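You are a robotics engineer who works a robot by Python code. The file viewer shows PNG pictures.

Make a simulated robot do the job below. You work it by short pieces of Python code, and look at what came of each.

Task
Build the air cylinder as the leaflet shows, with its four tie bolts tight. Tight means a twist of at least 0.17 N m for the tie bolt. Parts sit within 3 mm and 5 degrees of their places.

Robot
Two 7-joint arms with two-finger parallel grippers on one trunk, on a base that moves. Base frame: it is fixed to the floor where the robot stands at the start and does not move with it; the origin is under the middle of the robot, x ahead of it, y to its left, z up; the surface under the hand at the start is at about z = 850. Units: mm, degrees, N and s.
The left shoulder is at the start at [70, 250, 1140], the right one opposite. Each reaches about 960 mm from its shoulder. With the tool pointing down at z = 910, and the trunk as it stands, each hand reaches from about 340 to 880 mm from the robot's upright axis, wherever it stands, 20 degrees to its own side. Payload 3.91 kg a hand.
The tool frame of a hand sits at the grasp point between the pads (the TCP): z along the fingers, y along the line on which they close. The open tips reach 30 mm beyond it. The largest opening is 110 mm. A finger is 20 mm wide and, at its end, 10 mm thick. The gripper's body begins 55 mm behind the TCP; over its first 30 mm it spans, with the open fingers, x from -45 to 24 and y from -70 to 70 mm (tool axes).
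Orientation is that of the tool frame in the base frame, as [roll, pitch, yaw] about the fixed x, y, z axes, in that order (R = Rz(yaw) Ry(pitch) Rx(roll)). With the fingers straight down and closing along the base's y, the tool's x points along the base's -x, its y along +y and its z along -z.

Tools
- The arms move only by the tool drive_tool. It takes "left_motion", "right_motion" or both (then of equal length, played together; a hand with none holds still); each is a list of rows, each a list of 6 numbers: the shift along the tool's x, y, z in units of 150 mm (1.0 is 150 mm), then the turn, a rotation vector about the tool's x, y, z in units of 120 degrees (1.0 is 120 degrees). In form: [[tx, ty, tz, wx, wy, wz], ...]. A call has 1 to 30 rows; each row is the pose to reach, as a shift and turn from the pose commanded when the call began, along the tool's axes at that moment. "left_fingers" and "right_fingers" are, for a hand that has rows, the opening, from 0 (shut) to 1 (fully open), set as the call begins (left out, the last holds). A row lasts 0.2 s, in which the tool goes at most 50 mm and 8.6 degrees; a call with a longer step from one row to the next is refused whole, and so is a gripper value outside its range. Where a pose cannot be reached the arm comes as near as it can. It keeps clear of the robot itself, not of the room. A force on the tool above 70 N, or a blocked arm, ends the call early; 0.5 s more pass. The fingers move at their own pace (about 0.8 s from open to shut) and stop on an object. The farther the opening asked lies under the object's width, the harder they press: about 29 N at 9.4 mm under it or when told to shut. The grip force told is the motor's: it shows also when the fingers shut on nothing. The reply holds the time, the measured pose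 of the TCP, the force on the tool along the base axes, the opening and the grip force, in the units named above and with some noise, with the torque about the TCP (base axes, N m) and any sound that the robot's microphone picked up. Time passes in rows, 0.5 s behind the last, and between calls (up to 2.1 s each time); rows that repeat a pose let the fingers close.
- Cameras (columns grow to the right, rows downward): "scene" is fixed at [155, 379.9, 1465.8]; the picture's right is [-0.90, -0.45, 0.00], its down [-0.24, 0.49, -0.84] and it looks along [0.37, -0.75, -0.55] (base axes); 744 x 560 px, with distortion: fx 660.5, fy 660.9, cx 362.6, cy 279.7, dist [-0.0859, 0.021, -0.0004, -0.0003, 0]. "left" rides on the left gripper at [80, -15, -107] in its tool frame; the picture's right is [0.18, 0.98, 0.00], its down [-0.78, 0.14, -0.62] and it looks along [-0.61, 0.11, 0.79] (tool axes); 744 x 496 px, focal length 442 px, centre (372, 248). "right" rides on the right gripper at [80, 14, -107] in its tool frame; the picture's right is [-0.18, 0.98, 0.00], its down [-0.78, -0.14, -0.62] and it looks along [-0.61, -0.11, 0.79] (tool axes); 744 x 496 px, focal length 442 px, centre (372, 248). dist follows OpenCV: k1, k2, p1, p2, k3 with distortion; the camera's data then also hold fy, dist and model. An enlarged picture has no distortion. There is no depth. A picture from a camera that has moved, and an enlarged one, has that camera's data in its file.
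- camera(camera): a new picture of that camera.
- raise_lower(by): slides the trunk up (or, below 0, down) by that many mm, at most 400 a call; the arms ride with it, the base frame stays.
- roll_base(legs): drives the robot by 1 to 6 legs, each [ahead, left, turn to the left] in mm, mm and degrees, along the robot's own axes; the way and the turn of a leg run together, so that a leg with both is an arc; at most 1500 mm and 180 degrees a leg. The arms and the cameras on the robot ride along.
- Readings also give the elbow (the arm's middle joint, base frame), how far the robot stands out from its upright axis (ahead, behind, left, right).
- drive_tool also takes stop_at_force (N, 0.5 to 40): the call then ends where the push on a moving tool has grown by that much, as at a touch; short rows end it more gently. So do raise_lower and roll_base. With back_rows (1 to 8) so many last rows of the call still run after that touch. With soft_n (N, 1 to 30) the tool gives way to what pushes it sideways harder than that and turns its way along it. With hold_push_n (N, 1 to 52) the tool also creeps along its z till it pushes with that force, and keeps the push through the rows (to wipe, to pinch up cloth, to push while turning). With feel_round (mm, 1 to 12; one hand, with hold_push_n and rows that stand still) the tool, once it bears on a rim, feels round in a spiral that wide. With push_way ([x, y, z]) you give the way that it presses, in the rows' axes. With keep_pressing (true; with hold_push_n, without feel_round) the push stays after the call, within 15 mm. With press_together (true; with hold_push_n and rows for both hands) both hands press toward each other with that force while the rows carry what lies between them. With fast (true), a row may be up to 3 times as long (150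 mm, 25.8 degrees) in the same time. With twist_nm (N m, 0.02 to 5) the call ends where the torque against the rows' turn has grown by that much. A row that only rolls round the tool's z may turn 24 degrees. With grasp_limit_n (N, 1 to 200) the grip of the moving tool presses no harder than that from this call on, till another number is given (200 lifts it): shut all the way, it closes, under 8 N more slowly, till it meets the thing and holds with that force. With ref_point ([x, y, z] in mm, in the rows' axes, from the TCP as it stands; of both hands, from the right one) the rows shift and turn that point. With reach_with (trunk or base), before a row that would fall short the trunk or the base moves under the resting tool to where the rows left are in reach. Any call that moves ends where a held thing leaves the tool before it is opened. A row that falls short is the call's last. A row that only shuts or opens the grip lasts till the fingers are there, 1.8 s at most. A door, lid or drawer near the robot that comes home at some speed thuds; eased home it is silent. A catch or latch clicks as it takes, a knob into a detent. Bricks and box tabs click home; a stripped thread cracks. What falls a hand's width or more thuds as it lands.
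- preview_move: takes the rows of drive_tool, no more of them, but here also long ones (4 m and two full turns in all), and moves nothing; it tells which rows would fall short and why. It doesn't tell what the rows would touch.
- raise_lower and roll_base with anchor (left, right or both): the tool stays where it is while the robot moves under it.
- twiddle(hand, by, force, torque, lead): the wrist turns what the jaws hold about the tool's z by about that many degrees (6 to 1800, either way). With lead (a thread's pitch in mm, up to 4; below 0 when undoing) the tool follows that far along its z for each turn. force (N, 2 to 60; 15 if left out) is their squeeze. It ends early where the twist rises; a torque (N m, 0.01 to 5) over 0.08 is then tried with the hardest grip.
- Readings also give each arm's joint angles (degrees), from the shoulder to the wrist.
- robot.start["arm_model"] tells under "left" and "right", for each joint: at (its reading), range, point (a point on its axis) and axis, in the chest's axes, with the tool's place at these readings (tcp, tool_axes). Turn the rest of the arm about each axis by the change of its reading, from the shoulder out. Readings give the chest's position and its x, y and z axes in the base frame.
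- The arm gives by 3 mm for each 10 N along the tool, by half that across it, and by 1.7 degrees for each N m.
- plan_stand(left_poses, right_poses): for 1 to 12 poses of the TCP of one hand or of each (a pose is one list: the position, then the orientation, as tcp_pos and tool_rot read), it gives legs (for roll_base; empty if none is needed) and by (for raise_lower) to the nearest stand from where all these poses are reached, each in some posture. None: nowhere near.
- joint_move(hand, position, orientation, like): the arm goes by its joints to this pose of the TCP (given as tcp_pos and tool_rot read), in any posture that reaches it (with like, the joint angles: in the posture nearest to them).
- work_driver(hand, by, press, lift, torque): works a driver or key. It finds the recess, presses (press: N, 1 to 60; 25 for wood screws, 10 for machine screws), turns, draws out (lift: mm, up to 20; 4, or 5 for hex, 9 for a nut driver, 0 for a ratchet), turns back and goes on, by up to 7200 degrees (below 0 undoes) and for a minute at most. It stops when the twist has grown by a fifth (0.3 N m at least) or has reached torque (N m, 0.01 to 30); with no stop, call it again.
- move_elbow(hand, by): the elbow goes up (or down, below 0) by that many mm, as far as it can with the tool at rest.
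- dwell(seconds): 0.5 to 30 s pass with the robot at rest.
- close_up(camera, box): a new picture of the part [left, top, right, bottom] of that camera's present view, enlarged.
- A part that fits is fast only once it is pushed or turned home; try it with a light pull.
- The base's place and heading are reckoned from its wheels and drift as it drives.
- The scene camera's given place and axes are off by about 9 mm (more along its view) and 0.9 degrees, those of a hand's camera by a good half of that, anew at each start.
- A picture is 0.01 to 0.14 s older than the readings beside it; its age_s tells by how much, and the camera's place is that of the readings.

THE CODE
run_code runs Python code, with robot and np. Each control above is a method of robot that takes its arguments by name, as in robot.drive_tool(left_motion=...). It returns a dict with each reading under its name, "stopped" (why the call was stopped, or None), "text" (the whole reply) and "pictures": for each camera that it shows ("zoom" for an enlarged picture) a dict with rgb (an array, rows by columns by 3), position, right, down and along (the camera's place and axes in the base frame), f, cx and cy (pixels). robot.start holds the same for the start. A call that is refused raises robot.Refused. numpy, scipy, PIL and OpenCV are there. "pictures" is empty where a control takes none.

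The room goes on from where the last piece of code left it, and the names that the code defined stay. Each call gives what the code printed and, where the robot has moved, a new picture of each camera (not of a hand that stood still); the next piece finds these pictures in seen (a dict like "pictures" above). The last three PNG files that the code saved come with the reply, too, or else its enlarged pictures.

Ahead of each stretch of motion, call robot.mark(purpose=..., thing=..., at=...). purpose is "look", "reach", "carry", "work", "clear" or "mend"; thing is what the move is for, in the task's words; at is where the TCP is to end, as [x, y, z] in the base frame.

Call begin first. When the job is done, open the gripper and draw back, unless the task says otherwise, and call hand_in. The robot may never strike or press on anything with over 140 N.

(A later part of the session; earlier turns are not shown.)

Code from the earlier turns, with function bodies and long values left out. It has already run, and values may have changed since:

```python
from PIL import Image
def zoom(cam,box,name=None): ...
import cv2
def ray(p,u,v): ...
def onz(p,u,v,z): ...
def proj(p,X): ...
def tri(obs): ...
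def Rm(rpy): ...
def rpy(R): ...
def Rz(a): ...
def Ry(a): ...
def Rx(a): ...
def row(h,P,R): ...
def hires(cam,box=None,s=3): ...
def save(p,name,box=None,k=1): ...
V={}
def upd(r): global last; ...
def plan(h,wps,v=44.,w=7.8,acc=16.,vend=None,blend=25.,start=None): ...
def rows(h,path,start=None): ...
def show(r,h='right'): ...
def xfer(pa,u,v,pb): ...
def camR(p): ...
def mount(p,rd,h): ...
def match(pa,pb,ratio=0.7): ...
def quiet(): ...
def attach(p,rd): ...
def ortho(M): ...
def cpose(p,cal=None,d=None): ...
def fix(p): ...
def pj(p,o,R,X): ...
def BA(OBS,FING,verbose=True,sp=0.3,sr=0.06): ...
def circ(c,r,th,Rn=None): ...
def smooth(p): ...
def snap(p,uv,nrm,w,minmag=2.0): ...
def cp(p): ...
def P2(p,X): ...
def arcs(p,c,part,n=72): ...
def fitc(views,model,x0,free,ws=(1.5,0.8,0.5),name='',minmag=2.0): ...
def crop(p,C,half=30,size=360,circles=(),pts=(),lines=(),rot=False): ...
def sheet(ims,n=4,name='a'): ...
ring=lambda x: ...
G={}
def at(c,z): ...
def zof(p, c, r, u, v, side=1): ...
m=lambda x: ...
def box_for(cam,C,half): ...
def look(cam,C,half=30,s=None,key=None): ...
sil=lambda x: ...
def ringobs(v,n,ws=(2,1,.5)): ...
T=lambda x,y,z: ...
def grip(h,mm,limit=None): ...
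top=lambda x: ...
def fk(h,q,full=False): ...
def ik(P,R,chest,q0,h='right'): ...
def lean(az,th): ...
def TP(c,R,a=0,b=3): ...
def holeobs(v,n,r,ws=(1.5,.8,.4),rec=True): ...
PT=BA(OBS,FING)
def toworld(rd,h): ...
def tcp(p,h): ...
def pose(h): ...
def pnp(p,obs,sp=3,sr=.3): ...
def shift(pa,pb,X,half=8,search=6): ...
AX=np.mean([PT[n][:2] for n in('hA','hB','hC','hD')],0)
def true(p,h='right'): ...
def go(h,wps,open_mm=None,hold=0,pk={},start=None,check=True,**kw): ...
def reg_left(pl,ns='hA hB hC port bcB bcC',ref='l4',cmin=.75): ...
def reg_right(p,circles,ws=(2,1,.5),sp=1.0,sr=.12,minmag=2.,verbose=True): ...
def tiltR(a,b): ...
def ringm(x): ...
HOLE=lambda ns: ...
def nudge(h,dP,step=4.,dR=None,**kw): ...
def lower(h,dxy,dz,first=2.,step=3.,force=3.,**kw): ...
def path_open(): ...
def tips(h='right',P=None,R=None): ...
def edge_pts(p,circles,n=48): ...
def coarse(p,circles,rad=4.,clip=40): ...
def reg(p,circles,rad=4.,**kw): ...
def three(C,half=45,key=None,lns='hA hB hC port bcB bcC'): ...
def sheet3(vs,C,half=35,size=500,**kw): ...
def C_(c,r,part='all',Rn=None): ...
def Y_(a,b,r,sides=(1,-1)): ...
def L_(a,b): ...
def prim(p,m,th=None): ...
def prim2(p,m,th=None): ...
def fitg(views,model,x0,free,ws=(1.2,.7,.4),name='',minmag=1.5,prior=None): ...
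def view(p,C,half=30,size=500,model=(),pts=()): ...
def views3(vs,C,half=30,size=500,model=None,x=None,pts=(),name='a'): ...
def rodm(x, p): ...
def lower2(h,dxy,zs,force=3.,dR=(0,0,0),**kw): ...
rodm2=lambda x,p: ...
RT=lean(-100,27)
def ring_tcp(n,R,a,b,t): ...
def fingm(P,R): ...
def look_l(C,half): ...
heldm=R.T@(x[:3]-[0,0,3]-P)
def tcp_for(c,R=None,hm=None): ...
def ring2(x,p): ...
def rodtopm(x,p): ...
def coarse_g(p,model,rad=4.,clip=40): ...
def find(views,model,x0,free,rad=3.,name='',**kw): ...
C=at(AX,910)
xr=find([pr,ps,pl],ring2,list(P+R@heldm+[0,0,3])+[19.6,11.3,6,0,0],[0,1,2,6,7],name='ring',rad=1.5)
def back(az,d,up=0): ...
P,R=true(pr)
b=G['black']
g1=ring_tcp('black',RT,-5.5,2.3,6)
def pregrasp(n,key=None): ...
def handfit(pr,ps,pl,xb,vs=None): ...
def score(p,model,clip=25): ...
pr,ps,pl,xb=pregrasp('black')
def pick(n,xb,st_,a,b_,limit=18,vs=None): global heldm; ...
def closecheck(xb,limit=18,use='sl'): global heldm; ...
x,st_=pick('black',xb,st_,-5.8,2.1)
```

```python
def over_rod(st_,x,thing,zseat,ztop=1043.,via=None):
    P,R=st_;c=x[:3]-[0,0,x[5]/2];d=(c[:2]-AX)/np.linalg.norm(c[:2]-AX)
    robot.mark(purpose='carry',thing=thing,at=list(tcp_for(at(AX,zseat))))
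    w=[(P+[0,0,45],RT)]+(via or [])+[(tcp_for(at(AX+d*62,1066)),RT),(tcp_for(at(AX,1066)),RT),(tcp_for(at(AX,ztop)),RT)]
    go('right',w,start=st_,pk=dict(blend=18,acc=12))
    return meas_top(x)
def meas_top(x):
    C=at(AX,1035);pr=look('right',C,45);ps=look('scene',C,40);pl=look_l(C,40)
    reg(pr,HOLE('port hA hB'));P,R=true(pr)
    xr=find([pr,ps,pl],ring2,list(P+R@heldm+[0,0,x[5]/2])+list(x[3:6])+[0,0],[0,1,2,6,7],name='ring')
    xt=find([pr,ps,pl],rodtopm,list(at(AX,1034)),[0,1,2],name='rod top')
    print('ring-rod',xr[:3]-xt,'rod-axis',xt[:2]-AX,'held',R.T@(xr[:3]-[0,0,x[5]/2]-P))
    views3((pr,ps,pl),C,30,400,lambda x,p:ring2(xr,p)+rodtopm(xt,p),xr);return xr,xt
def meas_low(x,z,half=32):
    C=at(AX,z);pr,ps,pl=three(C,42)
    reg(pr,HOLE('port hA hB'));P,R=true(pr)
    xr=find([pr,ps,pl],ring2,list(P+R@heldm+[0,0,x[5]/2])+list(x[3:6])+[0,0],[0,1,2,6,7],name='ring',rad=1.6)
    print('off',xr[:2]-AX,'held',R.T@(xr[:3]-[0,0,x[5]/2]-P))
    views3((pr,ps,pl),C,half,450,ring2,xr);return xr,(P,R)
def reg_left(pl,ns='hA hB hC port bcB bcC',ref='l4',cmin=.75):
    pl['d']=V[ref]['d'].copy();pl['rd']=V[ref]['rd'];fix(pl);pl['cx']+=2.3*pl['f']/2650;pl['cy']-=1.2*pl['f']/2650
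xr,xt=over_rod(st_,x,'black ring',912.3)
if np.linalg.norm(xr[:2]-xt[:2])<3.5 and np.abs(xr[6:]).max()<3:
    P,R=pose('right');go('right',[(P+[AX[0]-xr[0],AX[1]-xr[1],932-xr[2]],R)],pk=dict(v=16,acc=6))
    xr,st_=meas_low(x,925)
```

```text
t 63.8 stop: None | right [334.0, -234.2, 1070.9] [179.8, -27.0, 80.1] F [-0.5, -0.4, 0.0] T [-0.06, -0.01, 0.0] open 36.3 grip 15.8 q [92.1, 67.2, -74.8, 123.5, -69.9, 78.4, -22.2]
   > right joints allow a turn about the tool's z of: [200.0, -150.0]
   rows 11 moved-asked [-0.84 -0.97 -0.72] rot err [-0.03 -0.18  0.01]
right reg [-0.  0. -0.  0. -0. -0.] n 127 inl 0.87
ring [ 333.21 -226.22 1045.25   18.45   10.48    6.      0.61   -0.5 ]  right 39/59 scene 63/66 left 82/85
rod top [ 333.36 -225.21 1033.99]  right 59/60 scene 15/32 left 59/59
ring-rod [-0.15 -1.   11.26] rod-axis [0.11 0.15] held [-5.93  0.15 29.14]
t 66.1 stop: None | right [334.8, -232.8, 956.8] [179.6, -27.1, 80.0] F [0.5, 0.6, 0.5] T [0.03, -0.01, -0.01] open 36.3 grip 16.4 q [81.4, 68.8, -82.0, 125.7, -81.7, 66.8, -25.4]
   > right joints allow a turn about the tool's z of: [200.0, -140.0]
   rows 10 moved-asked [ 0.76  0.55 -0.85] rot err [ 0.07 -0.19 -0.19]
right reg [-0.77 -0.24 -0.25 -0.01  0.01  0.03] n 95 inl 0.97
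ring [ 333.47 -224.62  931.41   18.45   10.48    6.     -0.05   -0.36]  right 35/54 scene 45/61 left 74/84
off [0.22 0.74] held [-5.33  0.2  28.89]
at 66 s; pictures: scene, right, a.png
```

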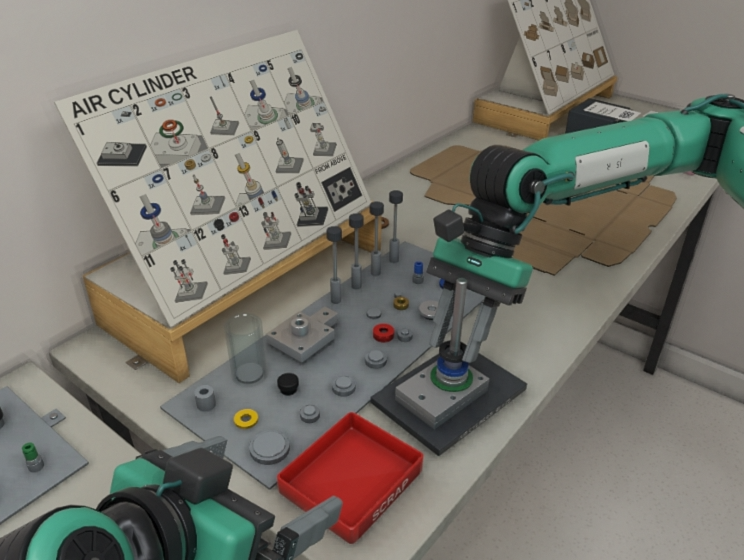

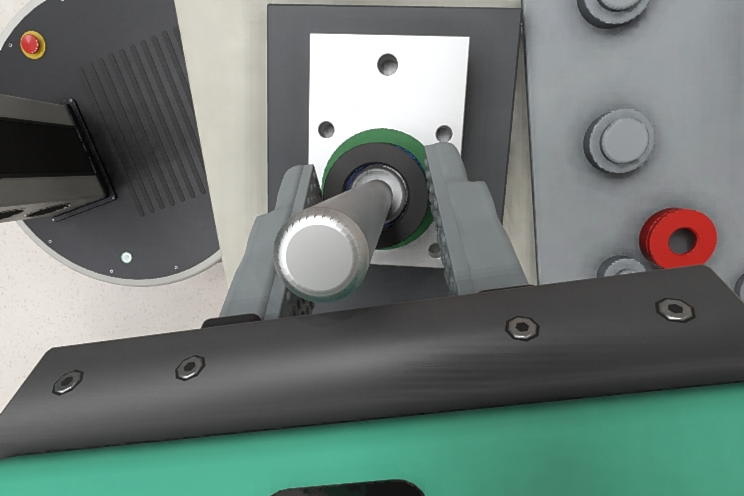

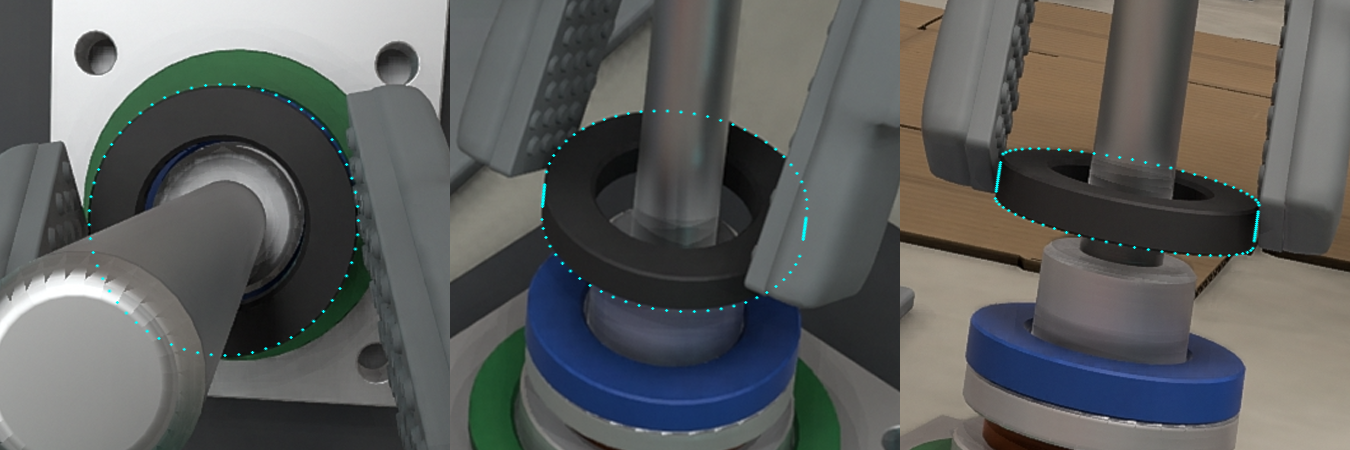

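```python
r=lower2('right',(AX-xr[:2])*0.8,[2,4,6,8.5,11.5,14,15.6],force=3)
xr,st_=meas_low(x,915)
OBST={'postb':(PT['postb'],15,861.5),'postb2':(PT['postb'],10,865),'pA':(PT['pA'],5.5,857.5),'pB':(PT['pB'],5.5,857.5),'disc':(PT['disc'],11,857.5),'postr':(PT['postr'],10.5,861.5),'postr2':(PT['postr'],5.5,865),
'bluefit':(PT['bluefit'],8.5,887),'redfit':(PT['redfit'],8.5,887),'washer':(G['washer'],19.2,867),'brass':(G['brass'],12,863),'red':(G['red'],15.3,865),'blue2':(G['blue2'],19.6,859),
'knob':(np.array([523,-136.9]),13.7,875),'tube':(np.array([587,-139.8]),24,939),'gpost':(np.array([490.3,-42.4]),23,865),'rodholder':(np.array([602.4,-66.5]),12,878.5),'cap':(PT['capboss'],47,877)}
for i in range(1,5): OBST['bolt%d'%i]=(PT['bolt%d'%i],11.2,979.5)
def handpts(op):
    B=[]
    def box(x,y,z,s=2.5): B.append(np.stack(np.meshgrid(*[np.linspace(a,b,max(2,int(abs(b-a)/s)+1)) for a,b in(x,y,z)]),-1).reshape(-1,3))
    for s in(-1,1):
        box((-10,10),(s*op/2,s*(op/2+11)),(5,30.3));box((-10,10),(s*op/2,s*(op/2+17)),(-55,5))
    box((-24,24),(-62,62),(-100,-55),5);box((-45,-24),(-25,25),(-110,-60),5);box((-35,35),(-35,35),(-140,-100),7);box((78,118),(-5,38),(-142,-98),6);box((30,90),(0,25),(-135,-118),5)
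    return np.concatenate(B)
def clear(P,R,op,skip=(),obst=None,lim=8):
    X=P+handpts(op)@R.T;o={}
    for n,v in (obst or OBST).items():
        if n in skip: continue
        c,r,zt=v[:3];zb=v[3] if len(v)>3 else 0
        dr=np.linalg.norm(X[:,:2]-c[:2],axis=1)-r;dz=np.maximum(X[:,2]-zt,zb-X[:,2])
        d=np.where((dr>0)&(dz>0),np.hypot(dr,dz),np.maximum(dr,dz)).min()
        if d<lim: o[n]=round(float(d),1)
    return o
for n,op,a,b_ in [('blue2',48,-6.8,1.3),('washer',48,-5.8,2),('brass',33,-5.8,3),('yellow',40,-7,1)]:
    for az in(-85,-100,-110,-120):
        R=lean(az,27);print(n,az,clear(ring_tcp(n,R,a,b_,G[n][5]),R,op,skip=(n,)))
```

```text
t 67.8 stop: None | right [333.8, -233.3, 941.9] [179.6, -27.1, 80.0] F [0.2, 0.4, -0.8] T [0.0, -0.03, -0.01] open 36.3 grip 16.0 q [79.7, 69.0, -82.7, 125.8, -83.4, 65.3, -25.8]
   > right joints allow a turn about the tool's z of: [200.0, -140.0]
   moved [ -1.   -0.5 -14.9] asked [-0.18 -0.59] -15.6
right reg [-0.7  -0.14 -0.62 -0.01  0.01  0.05] n 96 inl 0.99
ring [ 332.47 -225.    916.19   18.45   10.48    6.     -0.34   -0.61]  right 41/49 scene 34/60 left 80/87
off [-0.78  0.36] held [-5.3   0.13 28.84]
blue2 -85 {'postb': 3.4, 'postb2': 6.3, 'bluefit': 5.4}
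blue2 -100 {'pA': 7.8, 'bluefit': 7.9, 'redfit': 6.8}
blue2 -110 {'pA': 5.1, 'redfit': 4.4}
blue2 -120 {'pA': 3.0, 'redfit': 6.7}
washer -85 {'brass': 3.3}
washer -100 {'brass': 3.4}
washer -110 {'brass': 4.3}
washer -120 {'brass': 5.9}
brass -85 {'washer': 3.6, 'bolt3': -5.2}
brass -100 {'pB': 6.3, 'washer': 3.1}
brass -110 {'pB': 3.5, 'washer': 2.3}
brass -120 {'pB': 0.2, 'washer': 3.4}
yellow -85 {'tube': -10.7, 'gpost': 0.8}
yellow -100 {'tube': -14.9, 'gpost': 1.8}
yellow -110 {'tube': -15.5, 'gpost': 3.8}
yellow -120 {'tube': -10.7, 'gpost': 4.1}
at 68 s; pictures: scene, right, a.png
```

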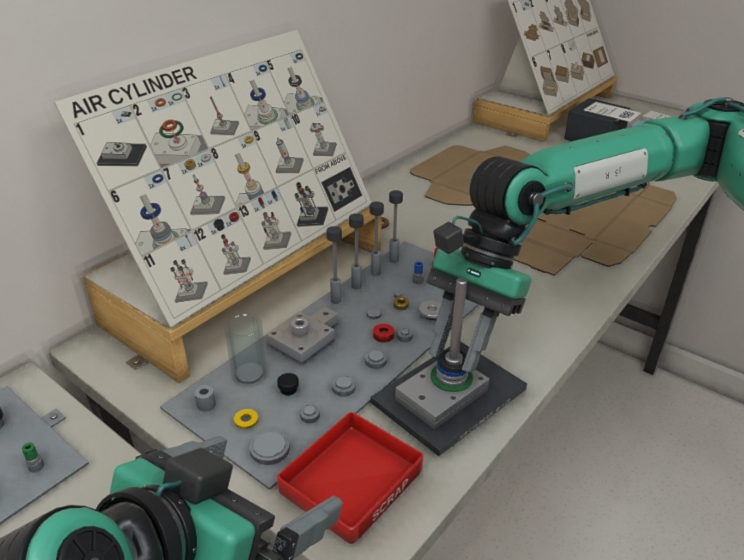

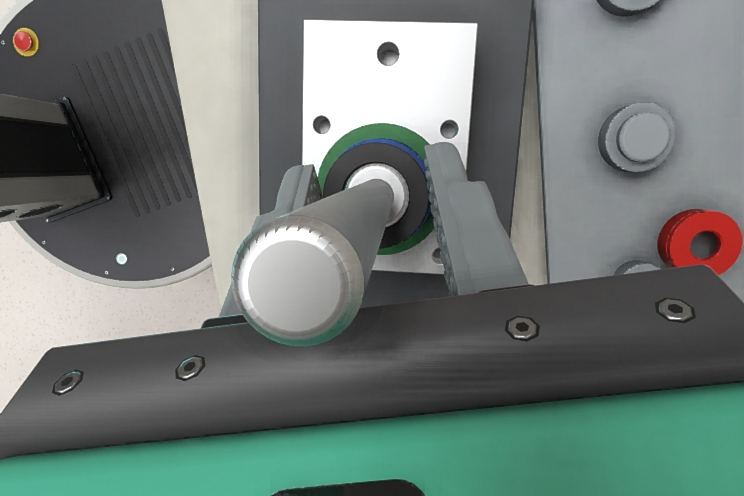

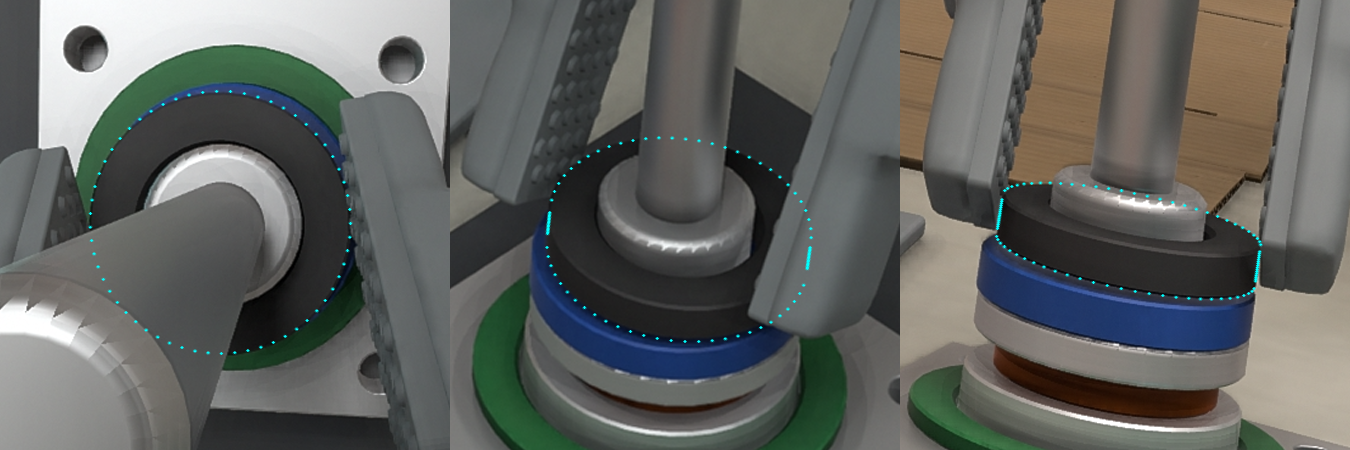

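```python
def leave(st_,thing,nxt,nthing,op,a,b_,R2=None,via=None,hover=15):
    P,R=st_;R2=RT if R2 is None else R2
    robot.mark(purpose='clear',thing=thing,at=list(P+back(-100,48,12)))
    grip('right',op)
    g1=ring_tcp(nxt,R2,a,b_,G[nxt][5])
    robot.mark(purpose='reach',thing=nthing,at=list(g1))
    go('right',[(P+back(-100,50,12),RT)]+(via or [])+[(g1+[0,0,hover+32],R2),(g1+[0,0,hover],R2)],start=(P,R),pk=dict(blend=16,acc=12))
G['blue2'][5]=6;G['blue2'][3]=19.6
leave(st_,'black ring','blue2','second blue ring',49,-6.8,1.3)
b=G['blue2'];C=b[:3]+[0,0,10]
pr=look('right',b[:3],45);ps=look('scene',C,42);pl=look_l(C,38)
xb=find([ps],ring2,list(b)+[0,0],[0,1],rad=1.5,name='blue2');print(xb[:3]-b[:3])
st_=handfit(pr,ps,pl,xb,[ps]);print(pose('right')[0])
```

```text
t 68.4 stop: None | right [333.3, -233.2, 942.0] [179.6, -27.1, 80.0] F [0.7, 0.2, 0.4] T [0.03, -0.02, 0.0] open 49.5 grip 0.1 q [79.7, 69.0, -82.7, 125.8, -83.3, 65.3, -25.8]
   > right joints allow a turn about the tool's z of: [200.0, -140.0]
t 71.2 stop: None | right [423.1, -469.9, 900.4] [-179.9, -27.0, 79.9] F [-0.6, 0.3, -0.8] T [0.02, 0.01, 0.0] open 49.5 grip 0.0 q [74.4, 76.2, -81.4, 91.8, -68.5, 72.9, -69.7]
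   > right joints allow a turn about the tool's z of: [240.0, -100.0]
   rows 11 moved-asked [ 1.7  -0.64 -0.11] rot err [ 0.   0.1 -0. ]
blue2 [ 420.14 -462.98  858.86   19.6    11.74    6.      0.      0.  ]  scene 59/78
[ 0.1  -0.68  0.  ]
right reg [-0.52 -1.36 -1.18 -0.    0.    0.  ] n 48 inl 0.96
tips [ 0.    0.   -1.25]  scene 34/40
hand [ 420.07 -471.1   897.97]
[ 420.7 -469.7  900.4]
at 71 s; pictures: scene, right, a.png
```

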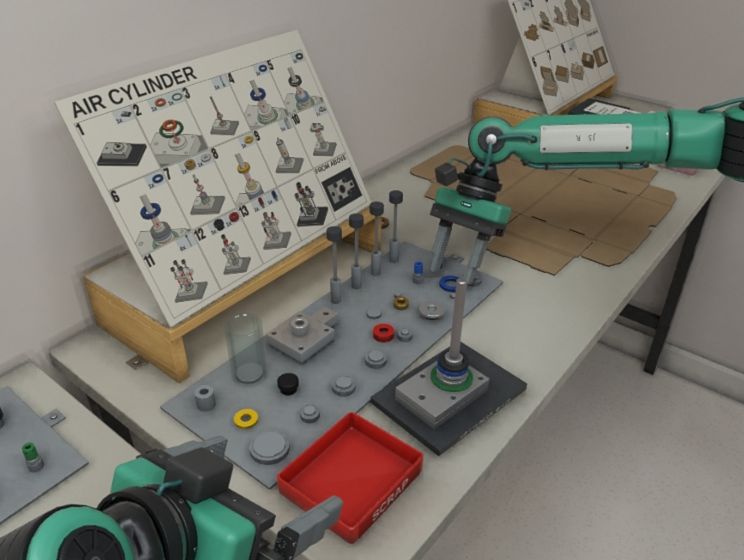

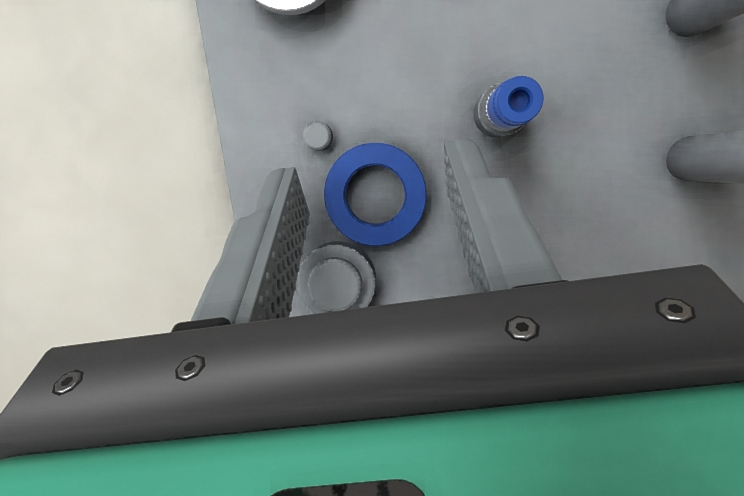

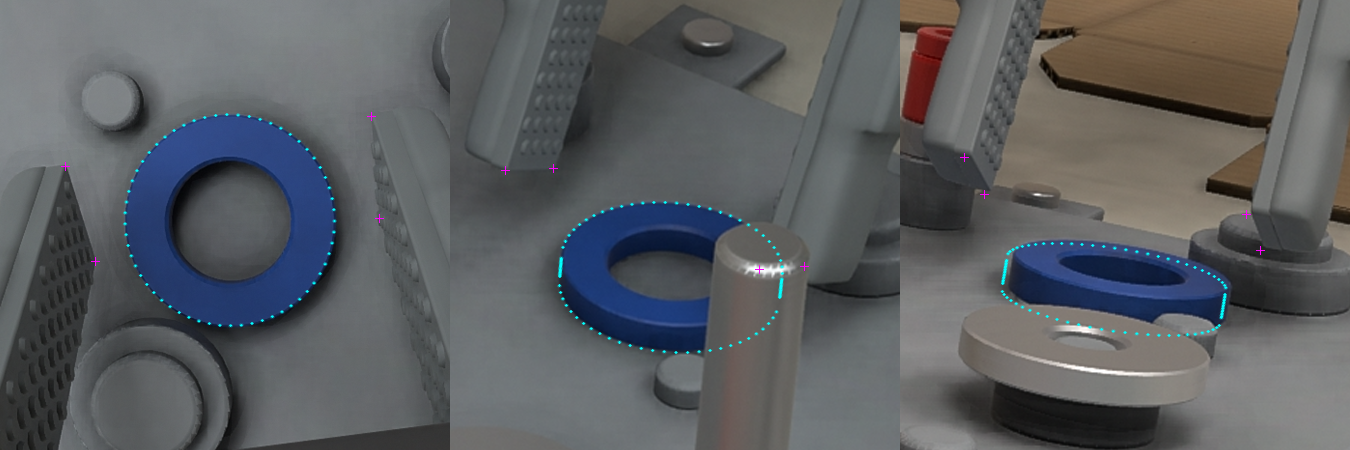

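```python
P,R=st_;P=P+[0,0,.4]
g1=xb[:3]-[0,0,3]-R@np.array([-6.5,0,30.3-1.5]);d=g1-P;print(d)
r=lower2('right',d[:2],[4,8,-d[2]-3,-d[2]-1.3,-d[2]],force=2.5)
ps=look('scene',xb[:3],35);pl=look_l(xb[:3],35);pr=look('right',xb[:3],36)
st_=handfit(pr,ps,pl,xb,[ps]);print('mid in tool',st_[1].T@(xb[:3]-[0,0,3]-st_[0]))
```

```text
[ -1.16   0.95 -13.9 ]
t 72.5 stop: None | right [420.1, -469.6, 886.5] [-179.9, -27.0, 79.9] F [-0.6, 0.3, 1.1] T [-0.02, -0.06, 0.0] open 49.6 grip 0.0 q [73.1, 76.1, -81.8, 91.7, -68.7, 71.3, -70.4]
   > right joints allow a turn about the tool's z of: [240.0, -100.0]
   moved [ -3.    0.3 -13.9] asked [-1.16  0.95] -13.900650410157368
right reg [ 0.84 -1.3  -0.48 -0.    0.   -0.  ] n 48 inl 0.98
tips [ 0.    0.   -1.52]  scene 29/35
hand [ 418.41 -470.76  884.51]
mid in tool [-5.9   0.39 29.15]
at 73 s; pictures: scene, right, a.png
```

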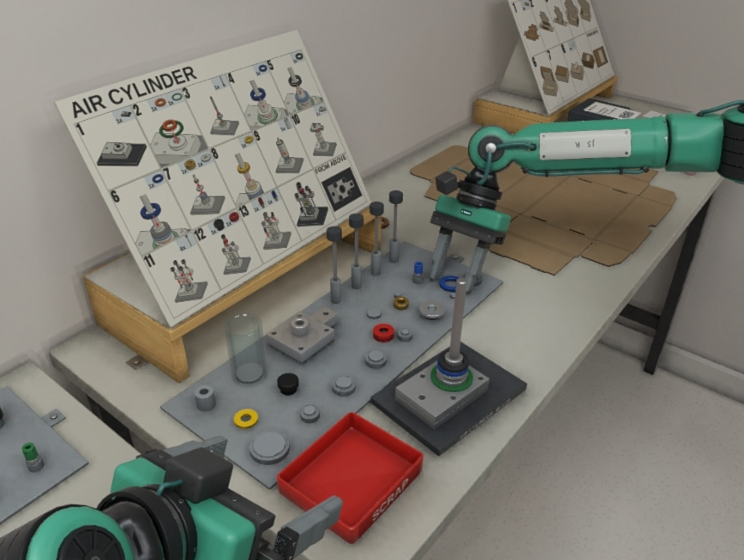

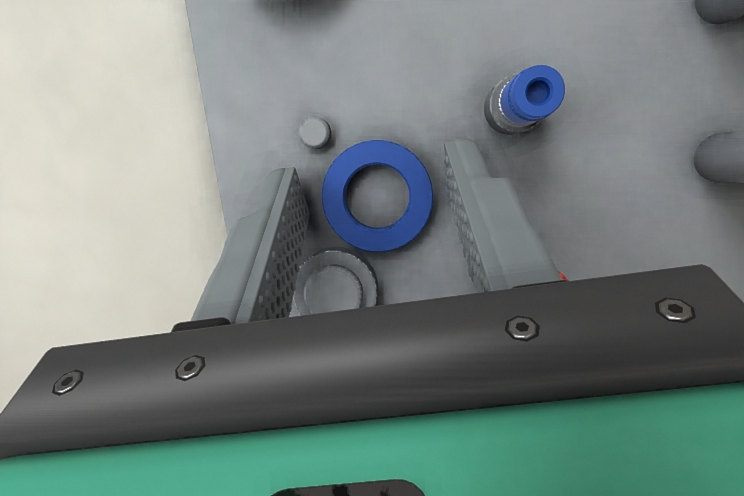

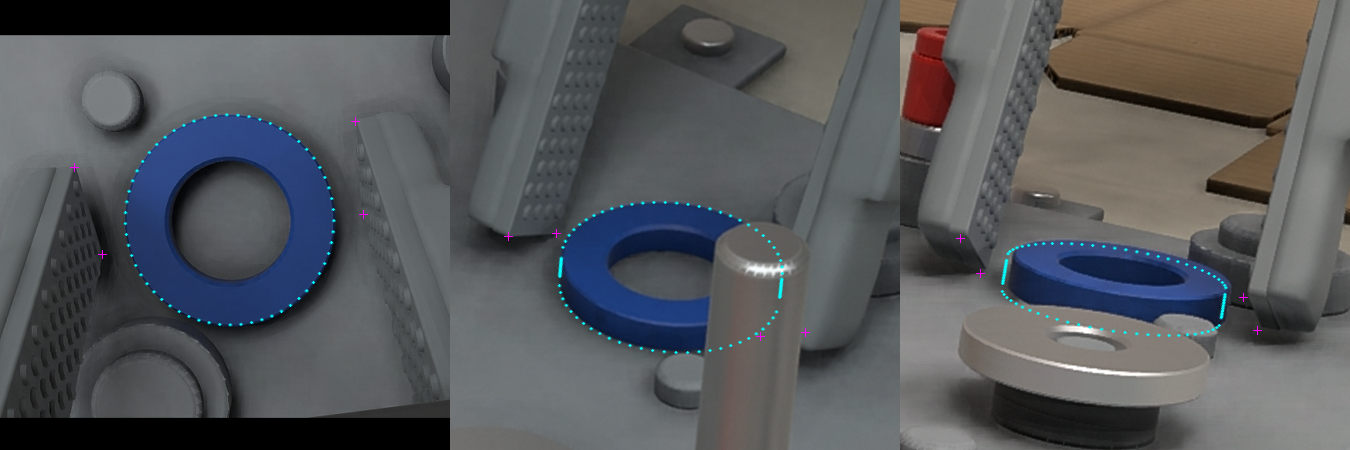

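```python
x,st_=closecheck(xb,18,use='s')
```

```text
t 74.1 stop: None | right [420.5, -469.2, 886.3] [-179.7, -27.1, 79.9] F [-0.1, -0.3, 1.1] T [-0.04, -0.01, -0.03] open 38.0 grip 16.1 q [73.1, 76.0, -81.7, 91.7, -68.7, 71.3, -70.3]
   > right joints allow a turn about the tool's z of: [240.0, -100.0]
ring [ 420.28 -462.81  858.86   19.6    11.74    6.      0.      0.  ]  scene 46/68
right reg [ 0.89 -1.9  -1.23 -0.   -0.   -0.  ] n 48 inl 0.96
tips [ 0.   0.  -0.9]  scene 28/38
hand [ 418.91 -470.94  884.17]
mid in tool [-5.56  0.08 28.96]
at 74 s; pictures: scene, right, a.png
```

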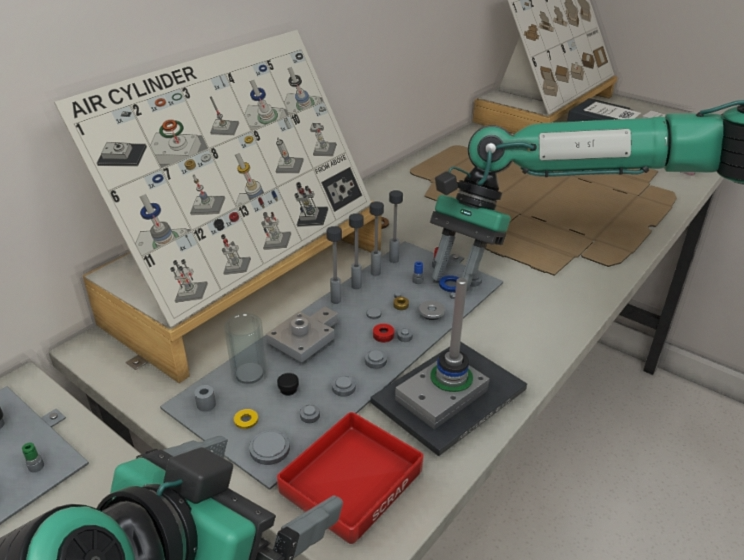

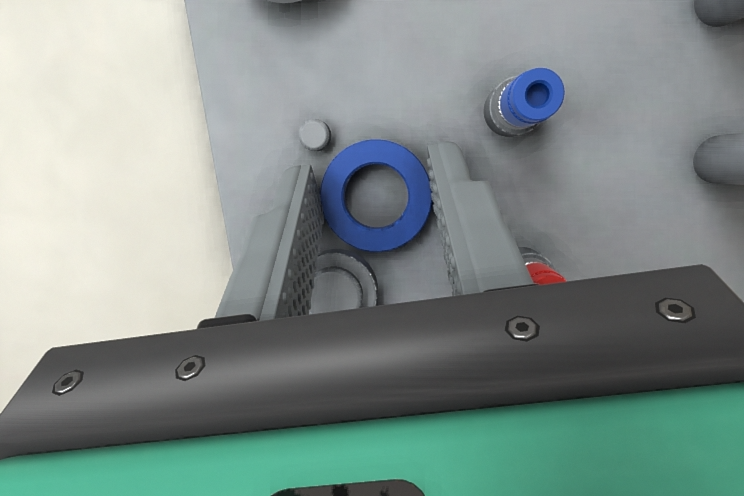

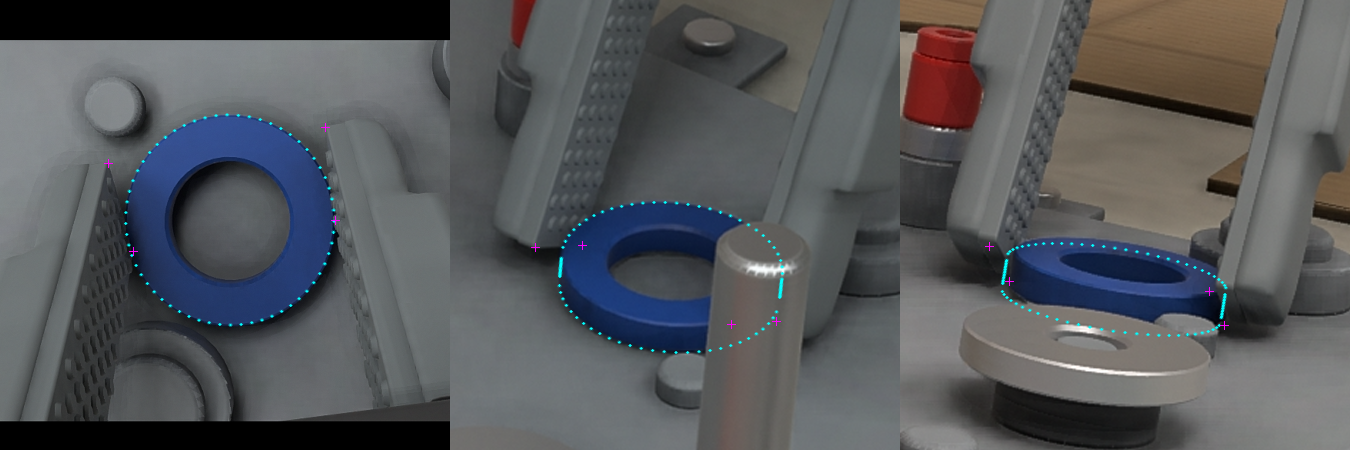

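```python
xr,xt=over_rod(st_,x,'second blue ring',918.3)
if np.linalg.norm(xr[:2]-xt[:2])<3.5 and np.abs(xr[6:]).max()<3:
    P,R=pose('right');go('right',[(P+[AX[0]-xr[0],AX[1]-xr[1]-.5,933-xr[2]],R)],pk=dict(v=16,acc=6))
    xr,st_=meas_low(x,925)
```

```text
t 77.1 stop: None | right [333.1, -230.4, 1072.2] [179.8, -26.7, 80.0] F [0.2, 0.0, -0.1] T [0.0, -0.01, 0.0] open 38.0 grip 16.0 q [92.8, 66.8, -75.5, 123.7, -70.0, 78.5, -21.4]
   > right joints allow a turn about the tool's z of: [200.0, -150.0]
   rows 13 moved-asked [-0.24  1.29 -1.26] rot err [-0.33 -0.12 -0.09]
right reg [-0.32 -0.67  0.35 -0.02  0.01  0.07] n 101 inl 0.85
ring [ 332.04 -223.12 1046.89   19.6    11.74    6.     -0.1    -0.43]  right 57/60 scene 58/65 left 86/90
rod top [ 333.26 -225.22 1034.01]  right 52/55 scene 14/32 left 58/58
ring-rod [-1.22  2.1  12.88] rod-axis [0.02 0.15] held [-5.79  0.2  29.17]
t 79.6 stop: None | right [334.0, -231.3, 958.2] [179.8, -26.7, 80.1] F [-0.1, 0.7, -0.4] T [-0.04, -0.02, -0.03] open 38.0 grip 15.5 q [79.9, 68.4, -81.3, 125.8, -82.8, 67.0, -25.0]
   > right joints allow a turn about the tool's z of: [190.0, -140.0]
   rows 10 moved-asked [-0.31  1.84 -0.11] rot err [0.  0.  0.1]
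right reg [ 0.07 -0.21 -0.53 -0.01  0.   -0.06] n 88 inl 0.9
ring [ 333.18 -223.4   932.47   19.6    11.74    6.     -0.38   -0.2 ]  right 42/50 scene 51/60 left 76/87
off [-0.07  1.97] held [-5.47  0.02 28.81]
at 80 s; pictures: scene, right, a.png
```

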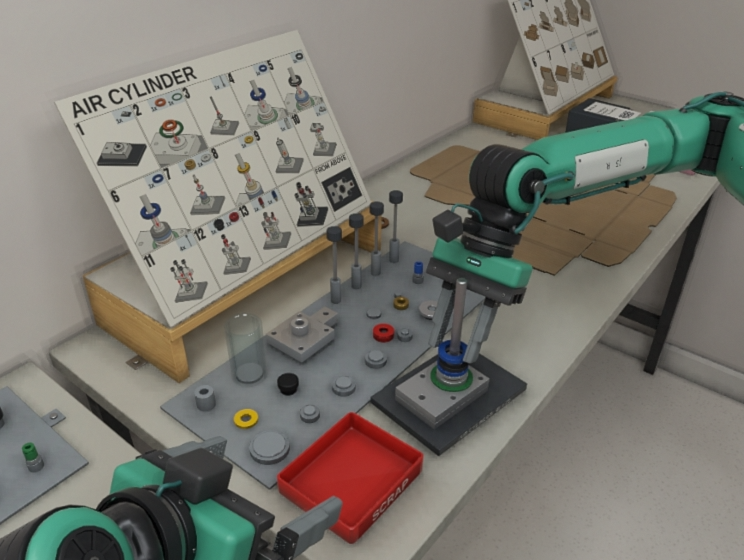

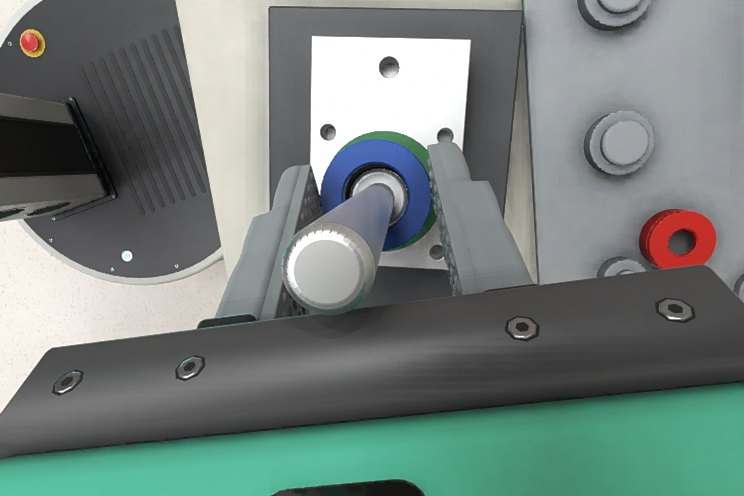

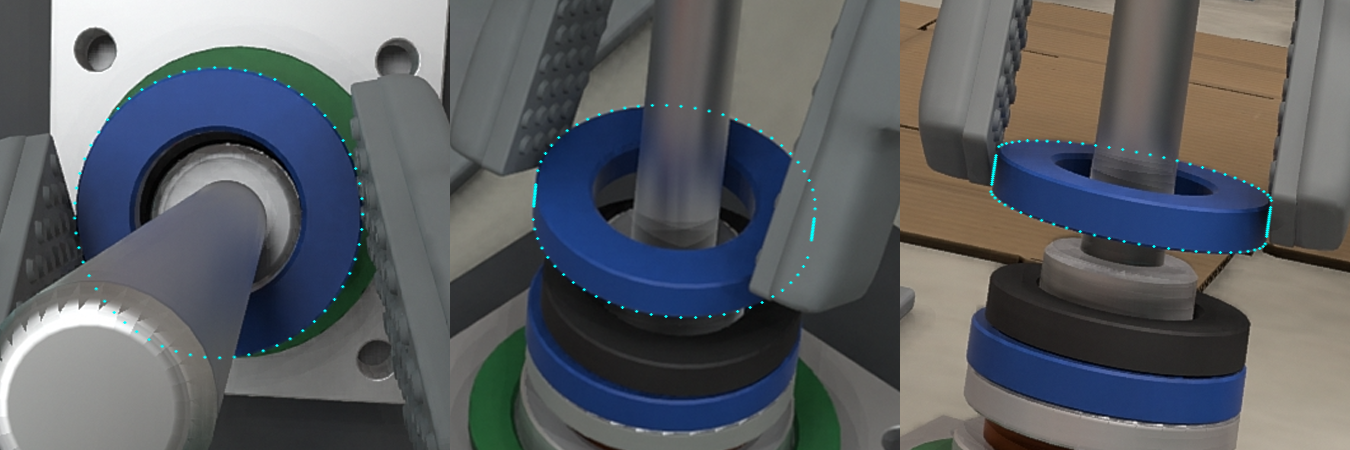

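```python
r=lower2('right',(AX-xr[:2])*0.9,[1.2,2.8,4.5,6.2,8,9.6,11],force=3)
xr,st_=meas_low(x,918)
```

```text
t 81.9 stop: None | right [334.5, -233.4, 948.0] [179.8, -26.7, 80.1] F [0.2, 1.1, 0.2] T [0.03, -0.03, 0.04] open 38.0 grip 16.1 q [78.8, 68.8, -81.7, 125.6, -83.6, 66.0, -25.8]
   > right joints allow a turn about the tool's z of: [200.0, -140.0]
   moved [  0.5  -2.1 -10.2] asked [ 0.06 -1.77] -11
right reg [-0.62 -0.62 -0.1  -0.01  0.01  0.01] n 96 inl 0.94
ring [ 332.94 -225.85  922.83   19.6    11.74    6.      0.04   -0.2 ]  right 38/50 scene 56/61 left 80/86
off [-0.31 -0.48] held [-5.37 -0.03 28.73]
at 82 s; pictures: scene, right, a.png
```

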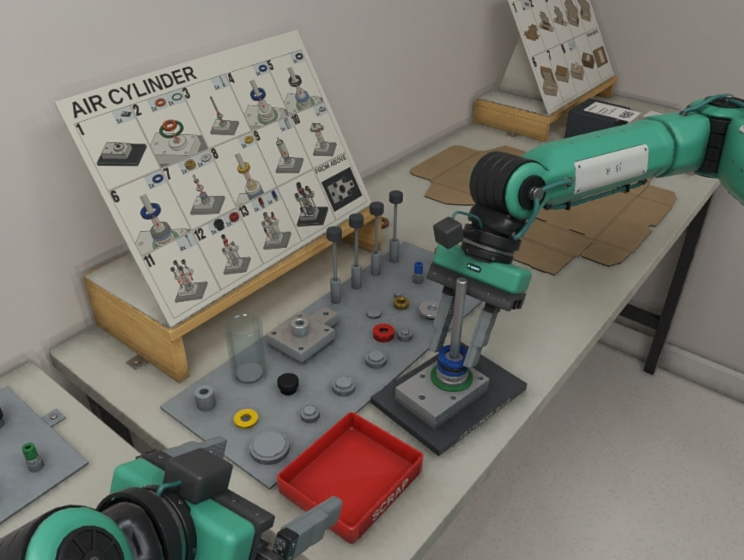

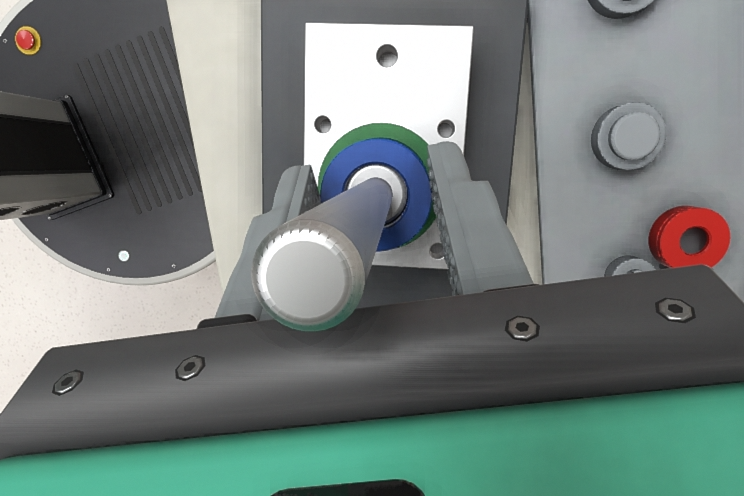

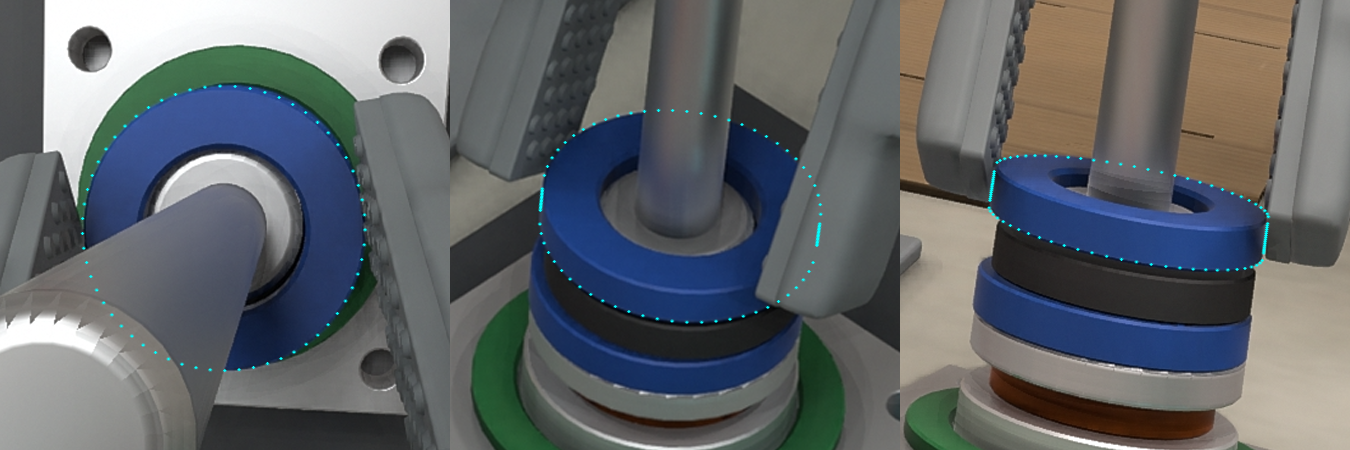

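```python
G['washer'][3]=19.1;G['washer'][5]=5
leave(st_,'second blue ring','washer','washer',47,-5.8,2.0)
pr,ps,pl,xb=pregrasp('washer');st_=handfit(pr,ps,pl,xb)
pl2=look_l(at(AX,910),35)
a=np.array(Image.open('a.png'));save(np.hstack([a,view(pl2,at(AX,910),30,450)]),'a')
```

```text
t 82.4 stop: None | right [334.5, -234.5, 949.0] [179.9, -26.8, 80.0] F [-0.2, 0.5, 0.2] T [0.01, 0.01, -0.01] open 47.1 grip 0.0 q [78.8, 68.9, -81.7, 125.5, -83.4, 66.1, -25.9]
   > right joints allow a turn about the tool's z of: [200.0, -140.0]
t 84.6 stop: None | right [422.1, -384.7, 903.9] [-179.8, -27.2, 79.9] F [-0.8, 0.1, -0.2] T [0.03, -0.01, 0.03] open 47.1 grip 0.0 q [74.2, 72.4, -81.1, 100.5, -73.1, 68.8, -57.2]
   > right joints allow a turn about the tool's z of: [230.0, -110.0]
   rows 9 moved-asked [ 1.26 -2.18 -3.76] rot err [0.1  0.08 0.05]
washer [ 418.86 -373.5   867.12   19.1     6.8     5.      0.      0.  ]  scene 75/88 left 56/80
ring moved [-0.29  0.78  0.9 ]
right reg [-1.03 -0.02  0.06 -0.    0.    0.  ] n 48 inl 1.0
tips [0.  0.  0.9]  scene 33/45 left 44/48
hand [ 418.76 -384.51  904.85]
at 85 s; pictures: scene, right, a.png
```

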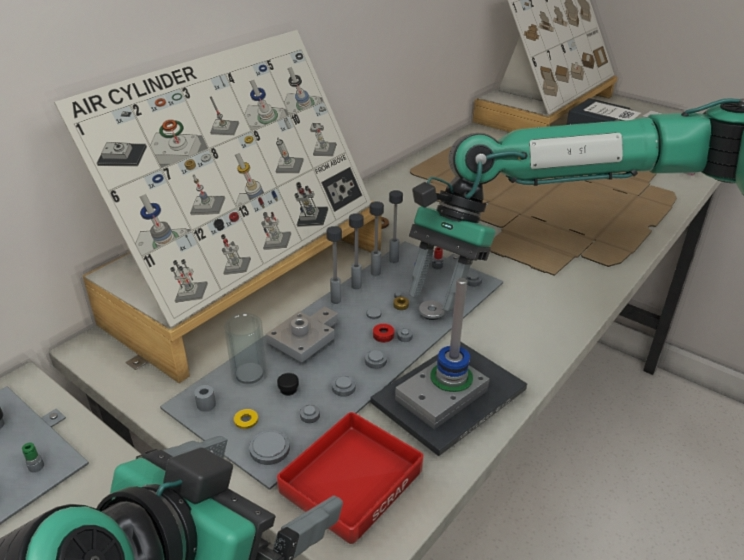

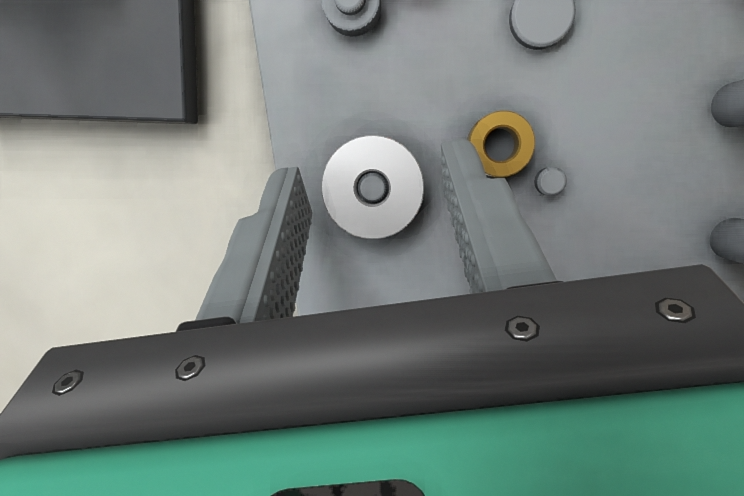

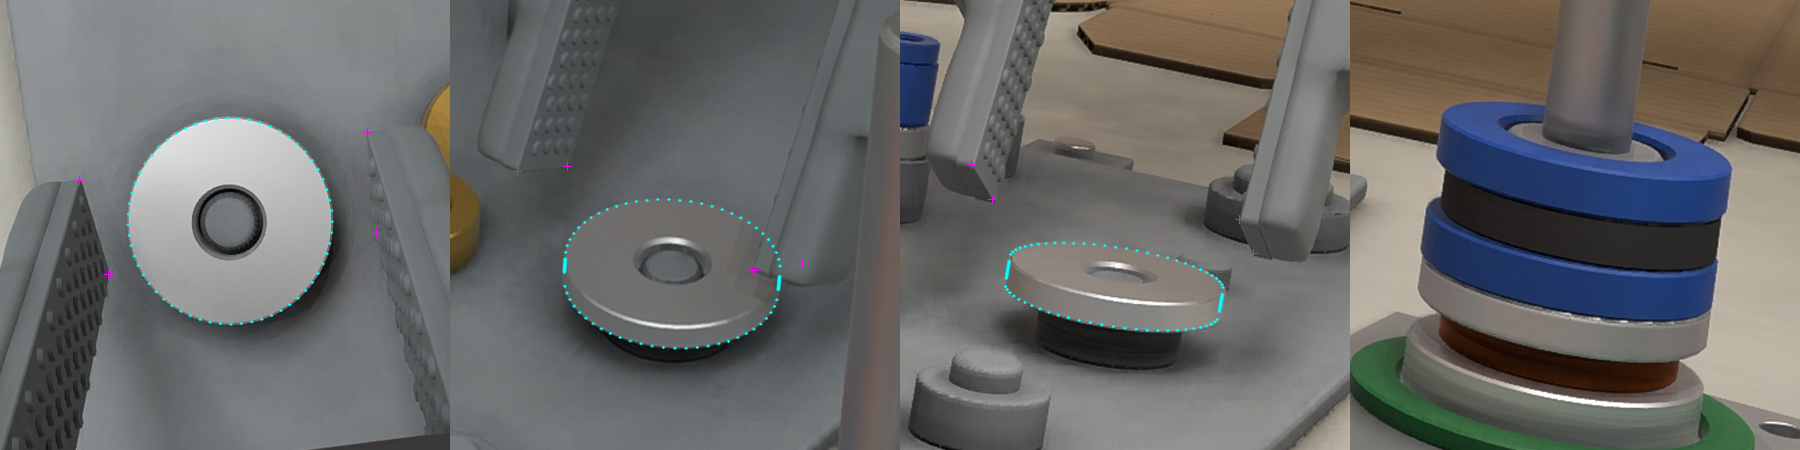

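```python
x,st_=pick('washer',xb,st_,-5.0,2.7,limit=22)
```

```text
t 85.4 stop: None | right [420.1, -379.2, 891.4] [-179.7, -27.2, 79.8] F [-1.1, -1.0, 0.1] T [-0.01, 0.0, 0.02] open 47.1 grip 0.0 q [73.0, 72.1, -81.5, 100.7, -73.9, 67.3, -57.1]
   > right joints allow a turn about the tool's z of: [230.0, -110.0]
   rows 3 moved-asked [-0.77  2.55  0.9 ] rot err [ 0.02  0.09 -0.05]
t 86.2 stop: None | right [420.1, -379.1, 891.1] [179.9, -27.5, 79.9] F [0.3, -0.3, 0.0] T [0.02, 0.0, 0.02] open 37.8 grip 19.9 q [72.8, 72.3, -81.4, 100.8, -73.7, 66.8, -57.4]
   > right joints allow a turn about the tool's z of: [230.0, -110.0]
ring [ 418.8  -373.89  866.98   19.1     6.8     5.     -0.4    -0.2 ]  scene 54/65 left 44/69
right reg [-0.19 -1.62 -0.86 -0.    0.   -0.  ] n 48 inl 1.0
tips [0.   0.   0.82]  scene 38/47 left 13/46
hand [ 417.58 -380.48  891.06]
mid in tool [-6.33 -0.   26.67]
at 86 s; pictures: scene, right, a.png
```

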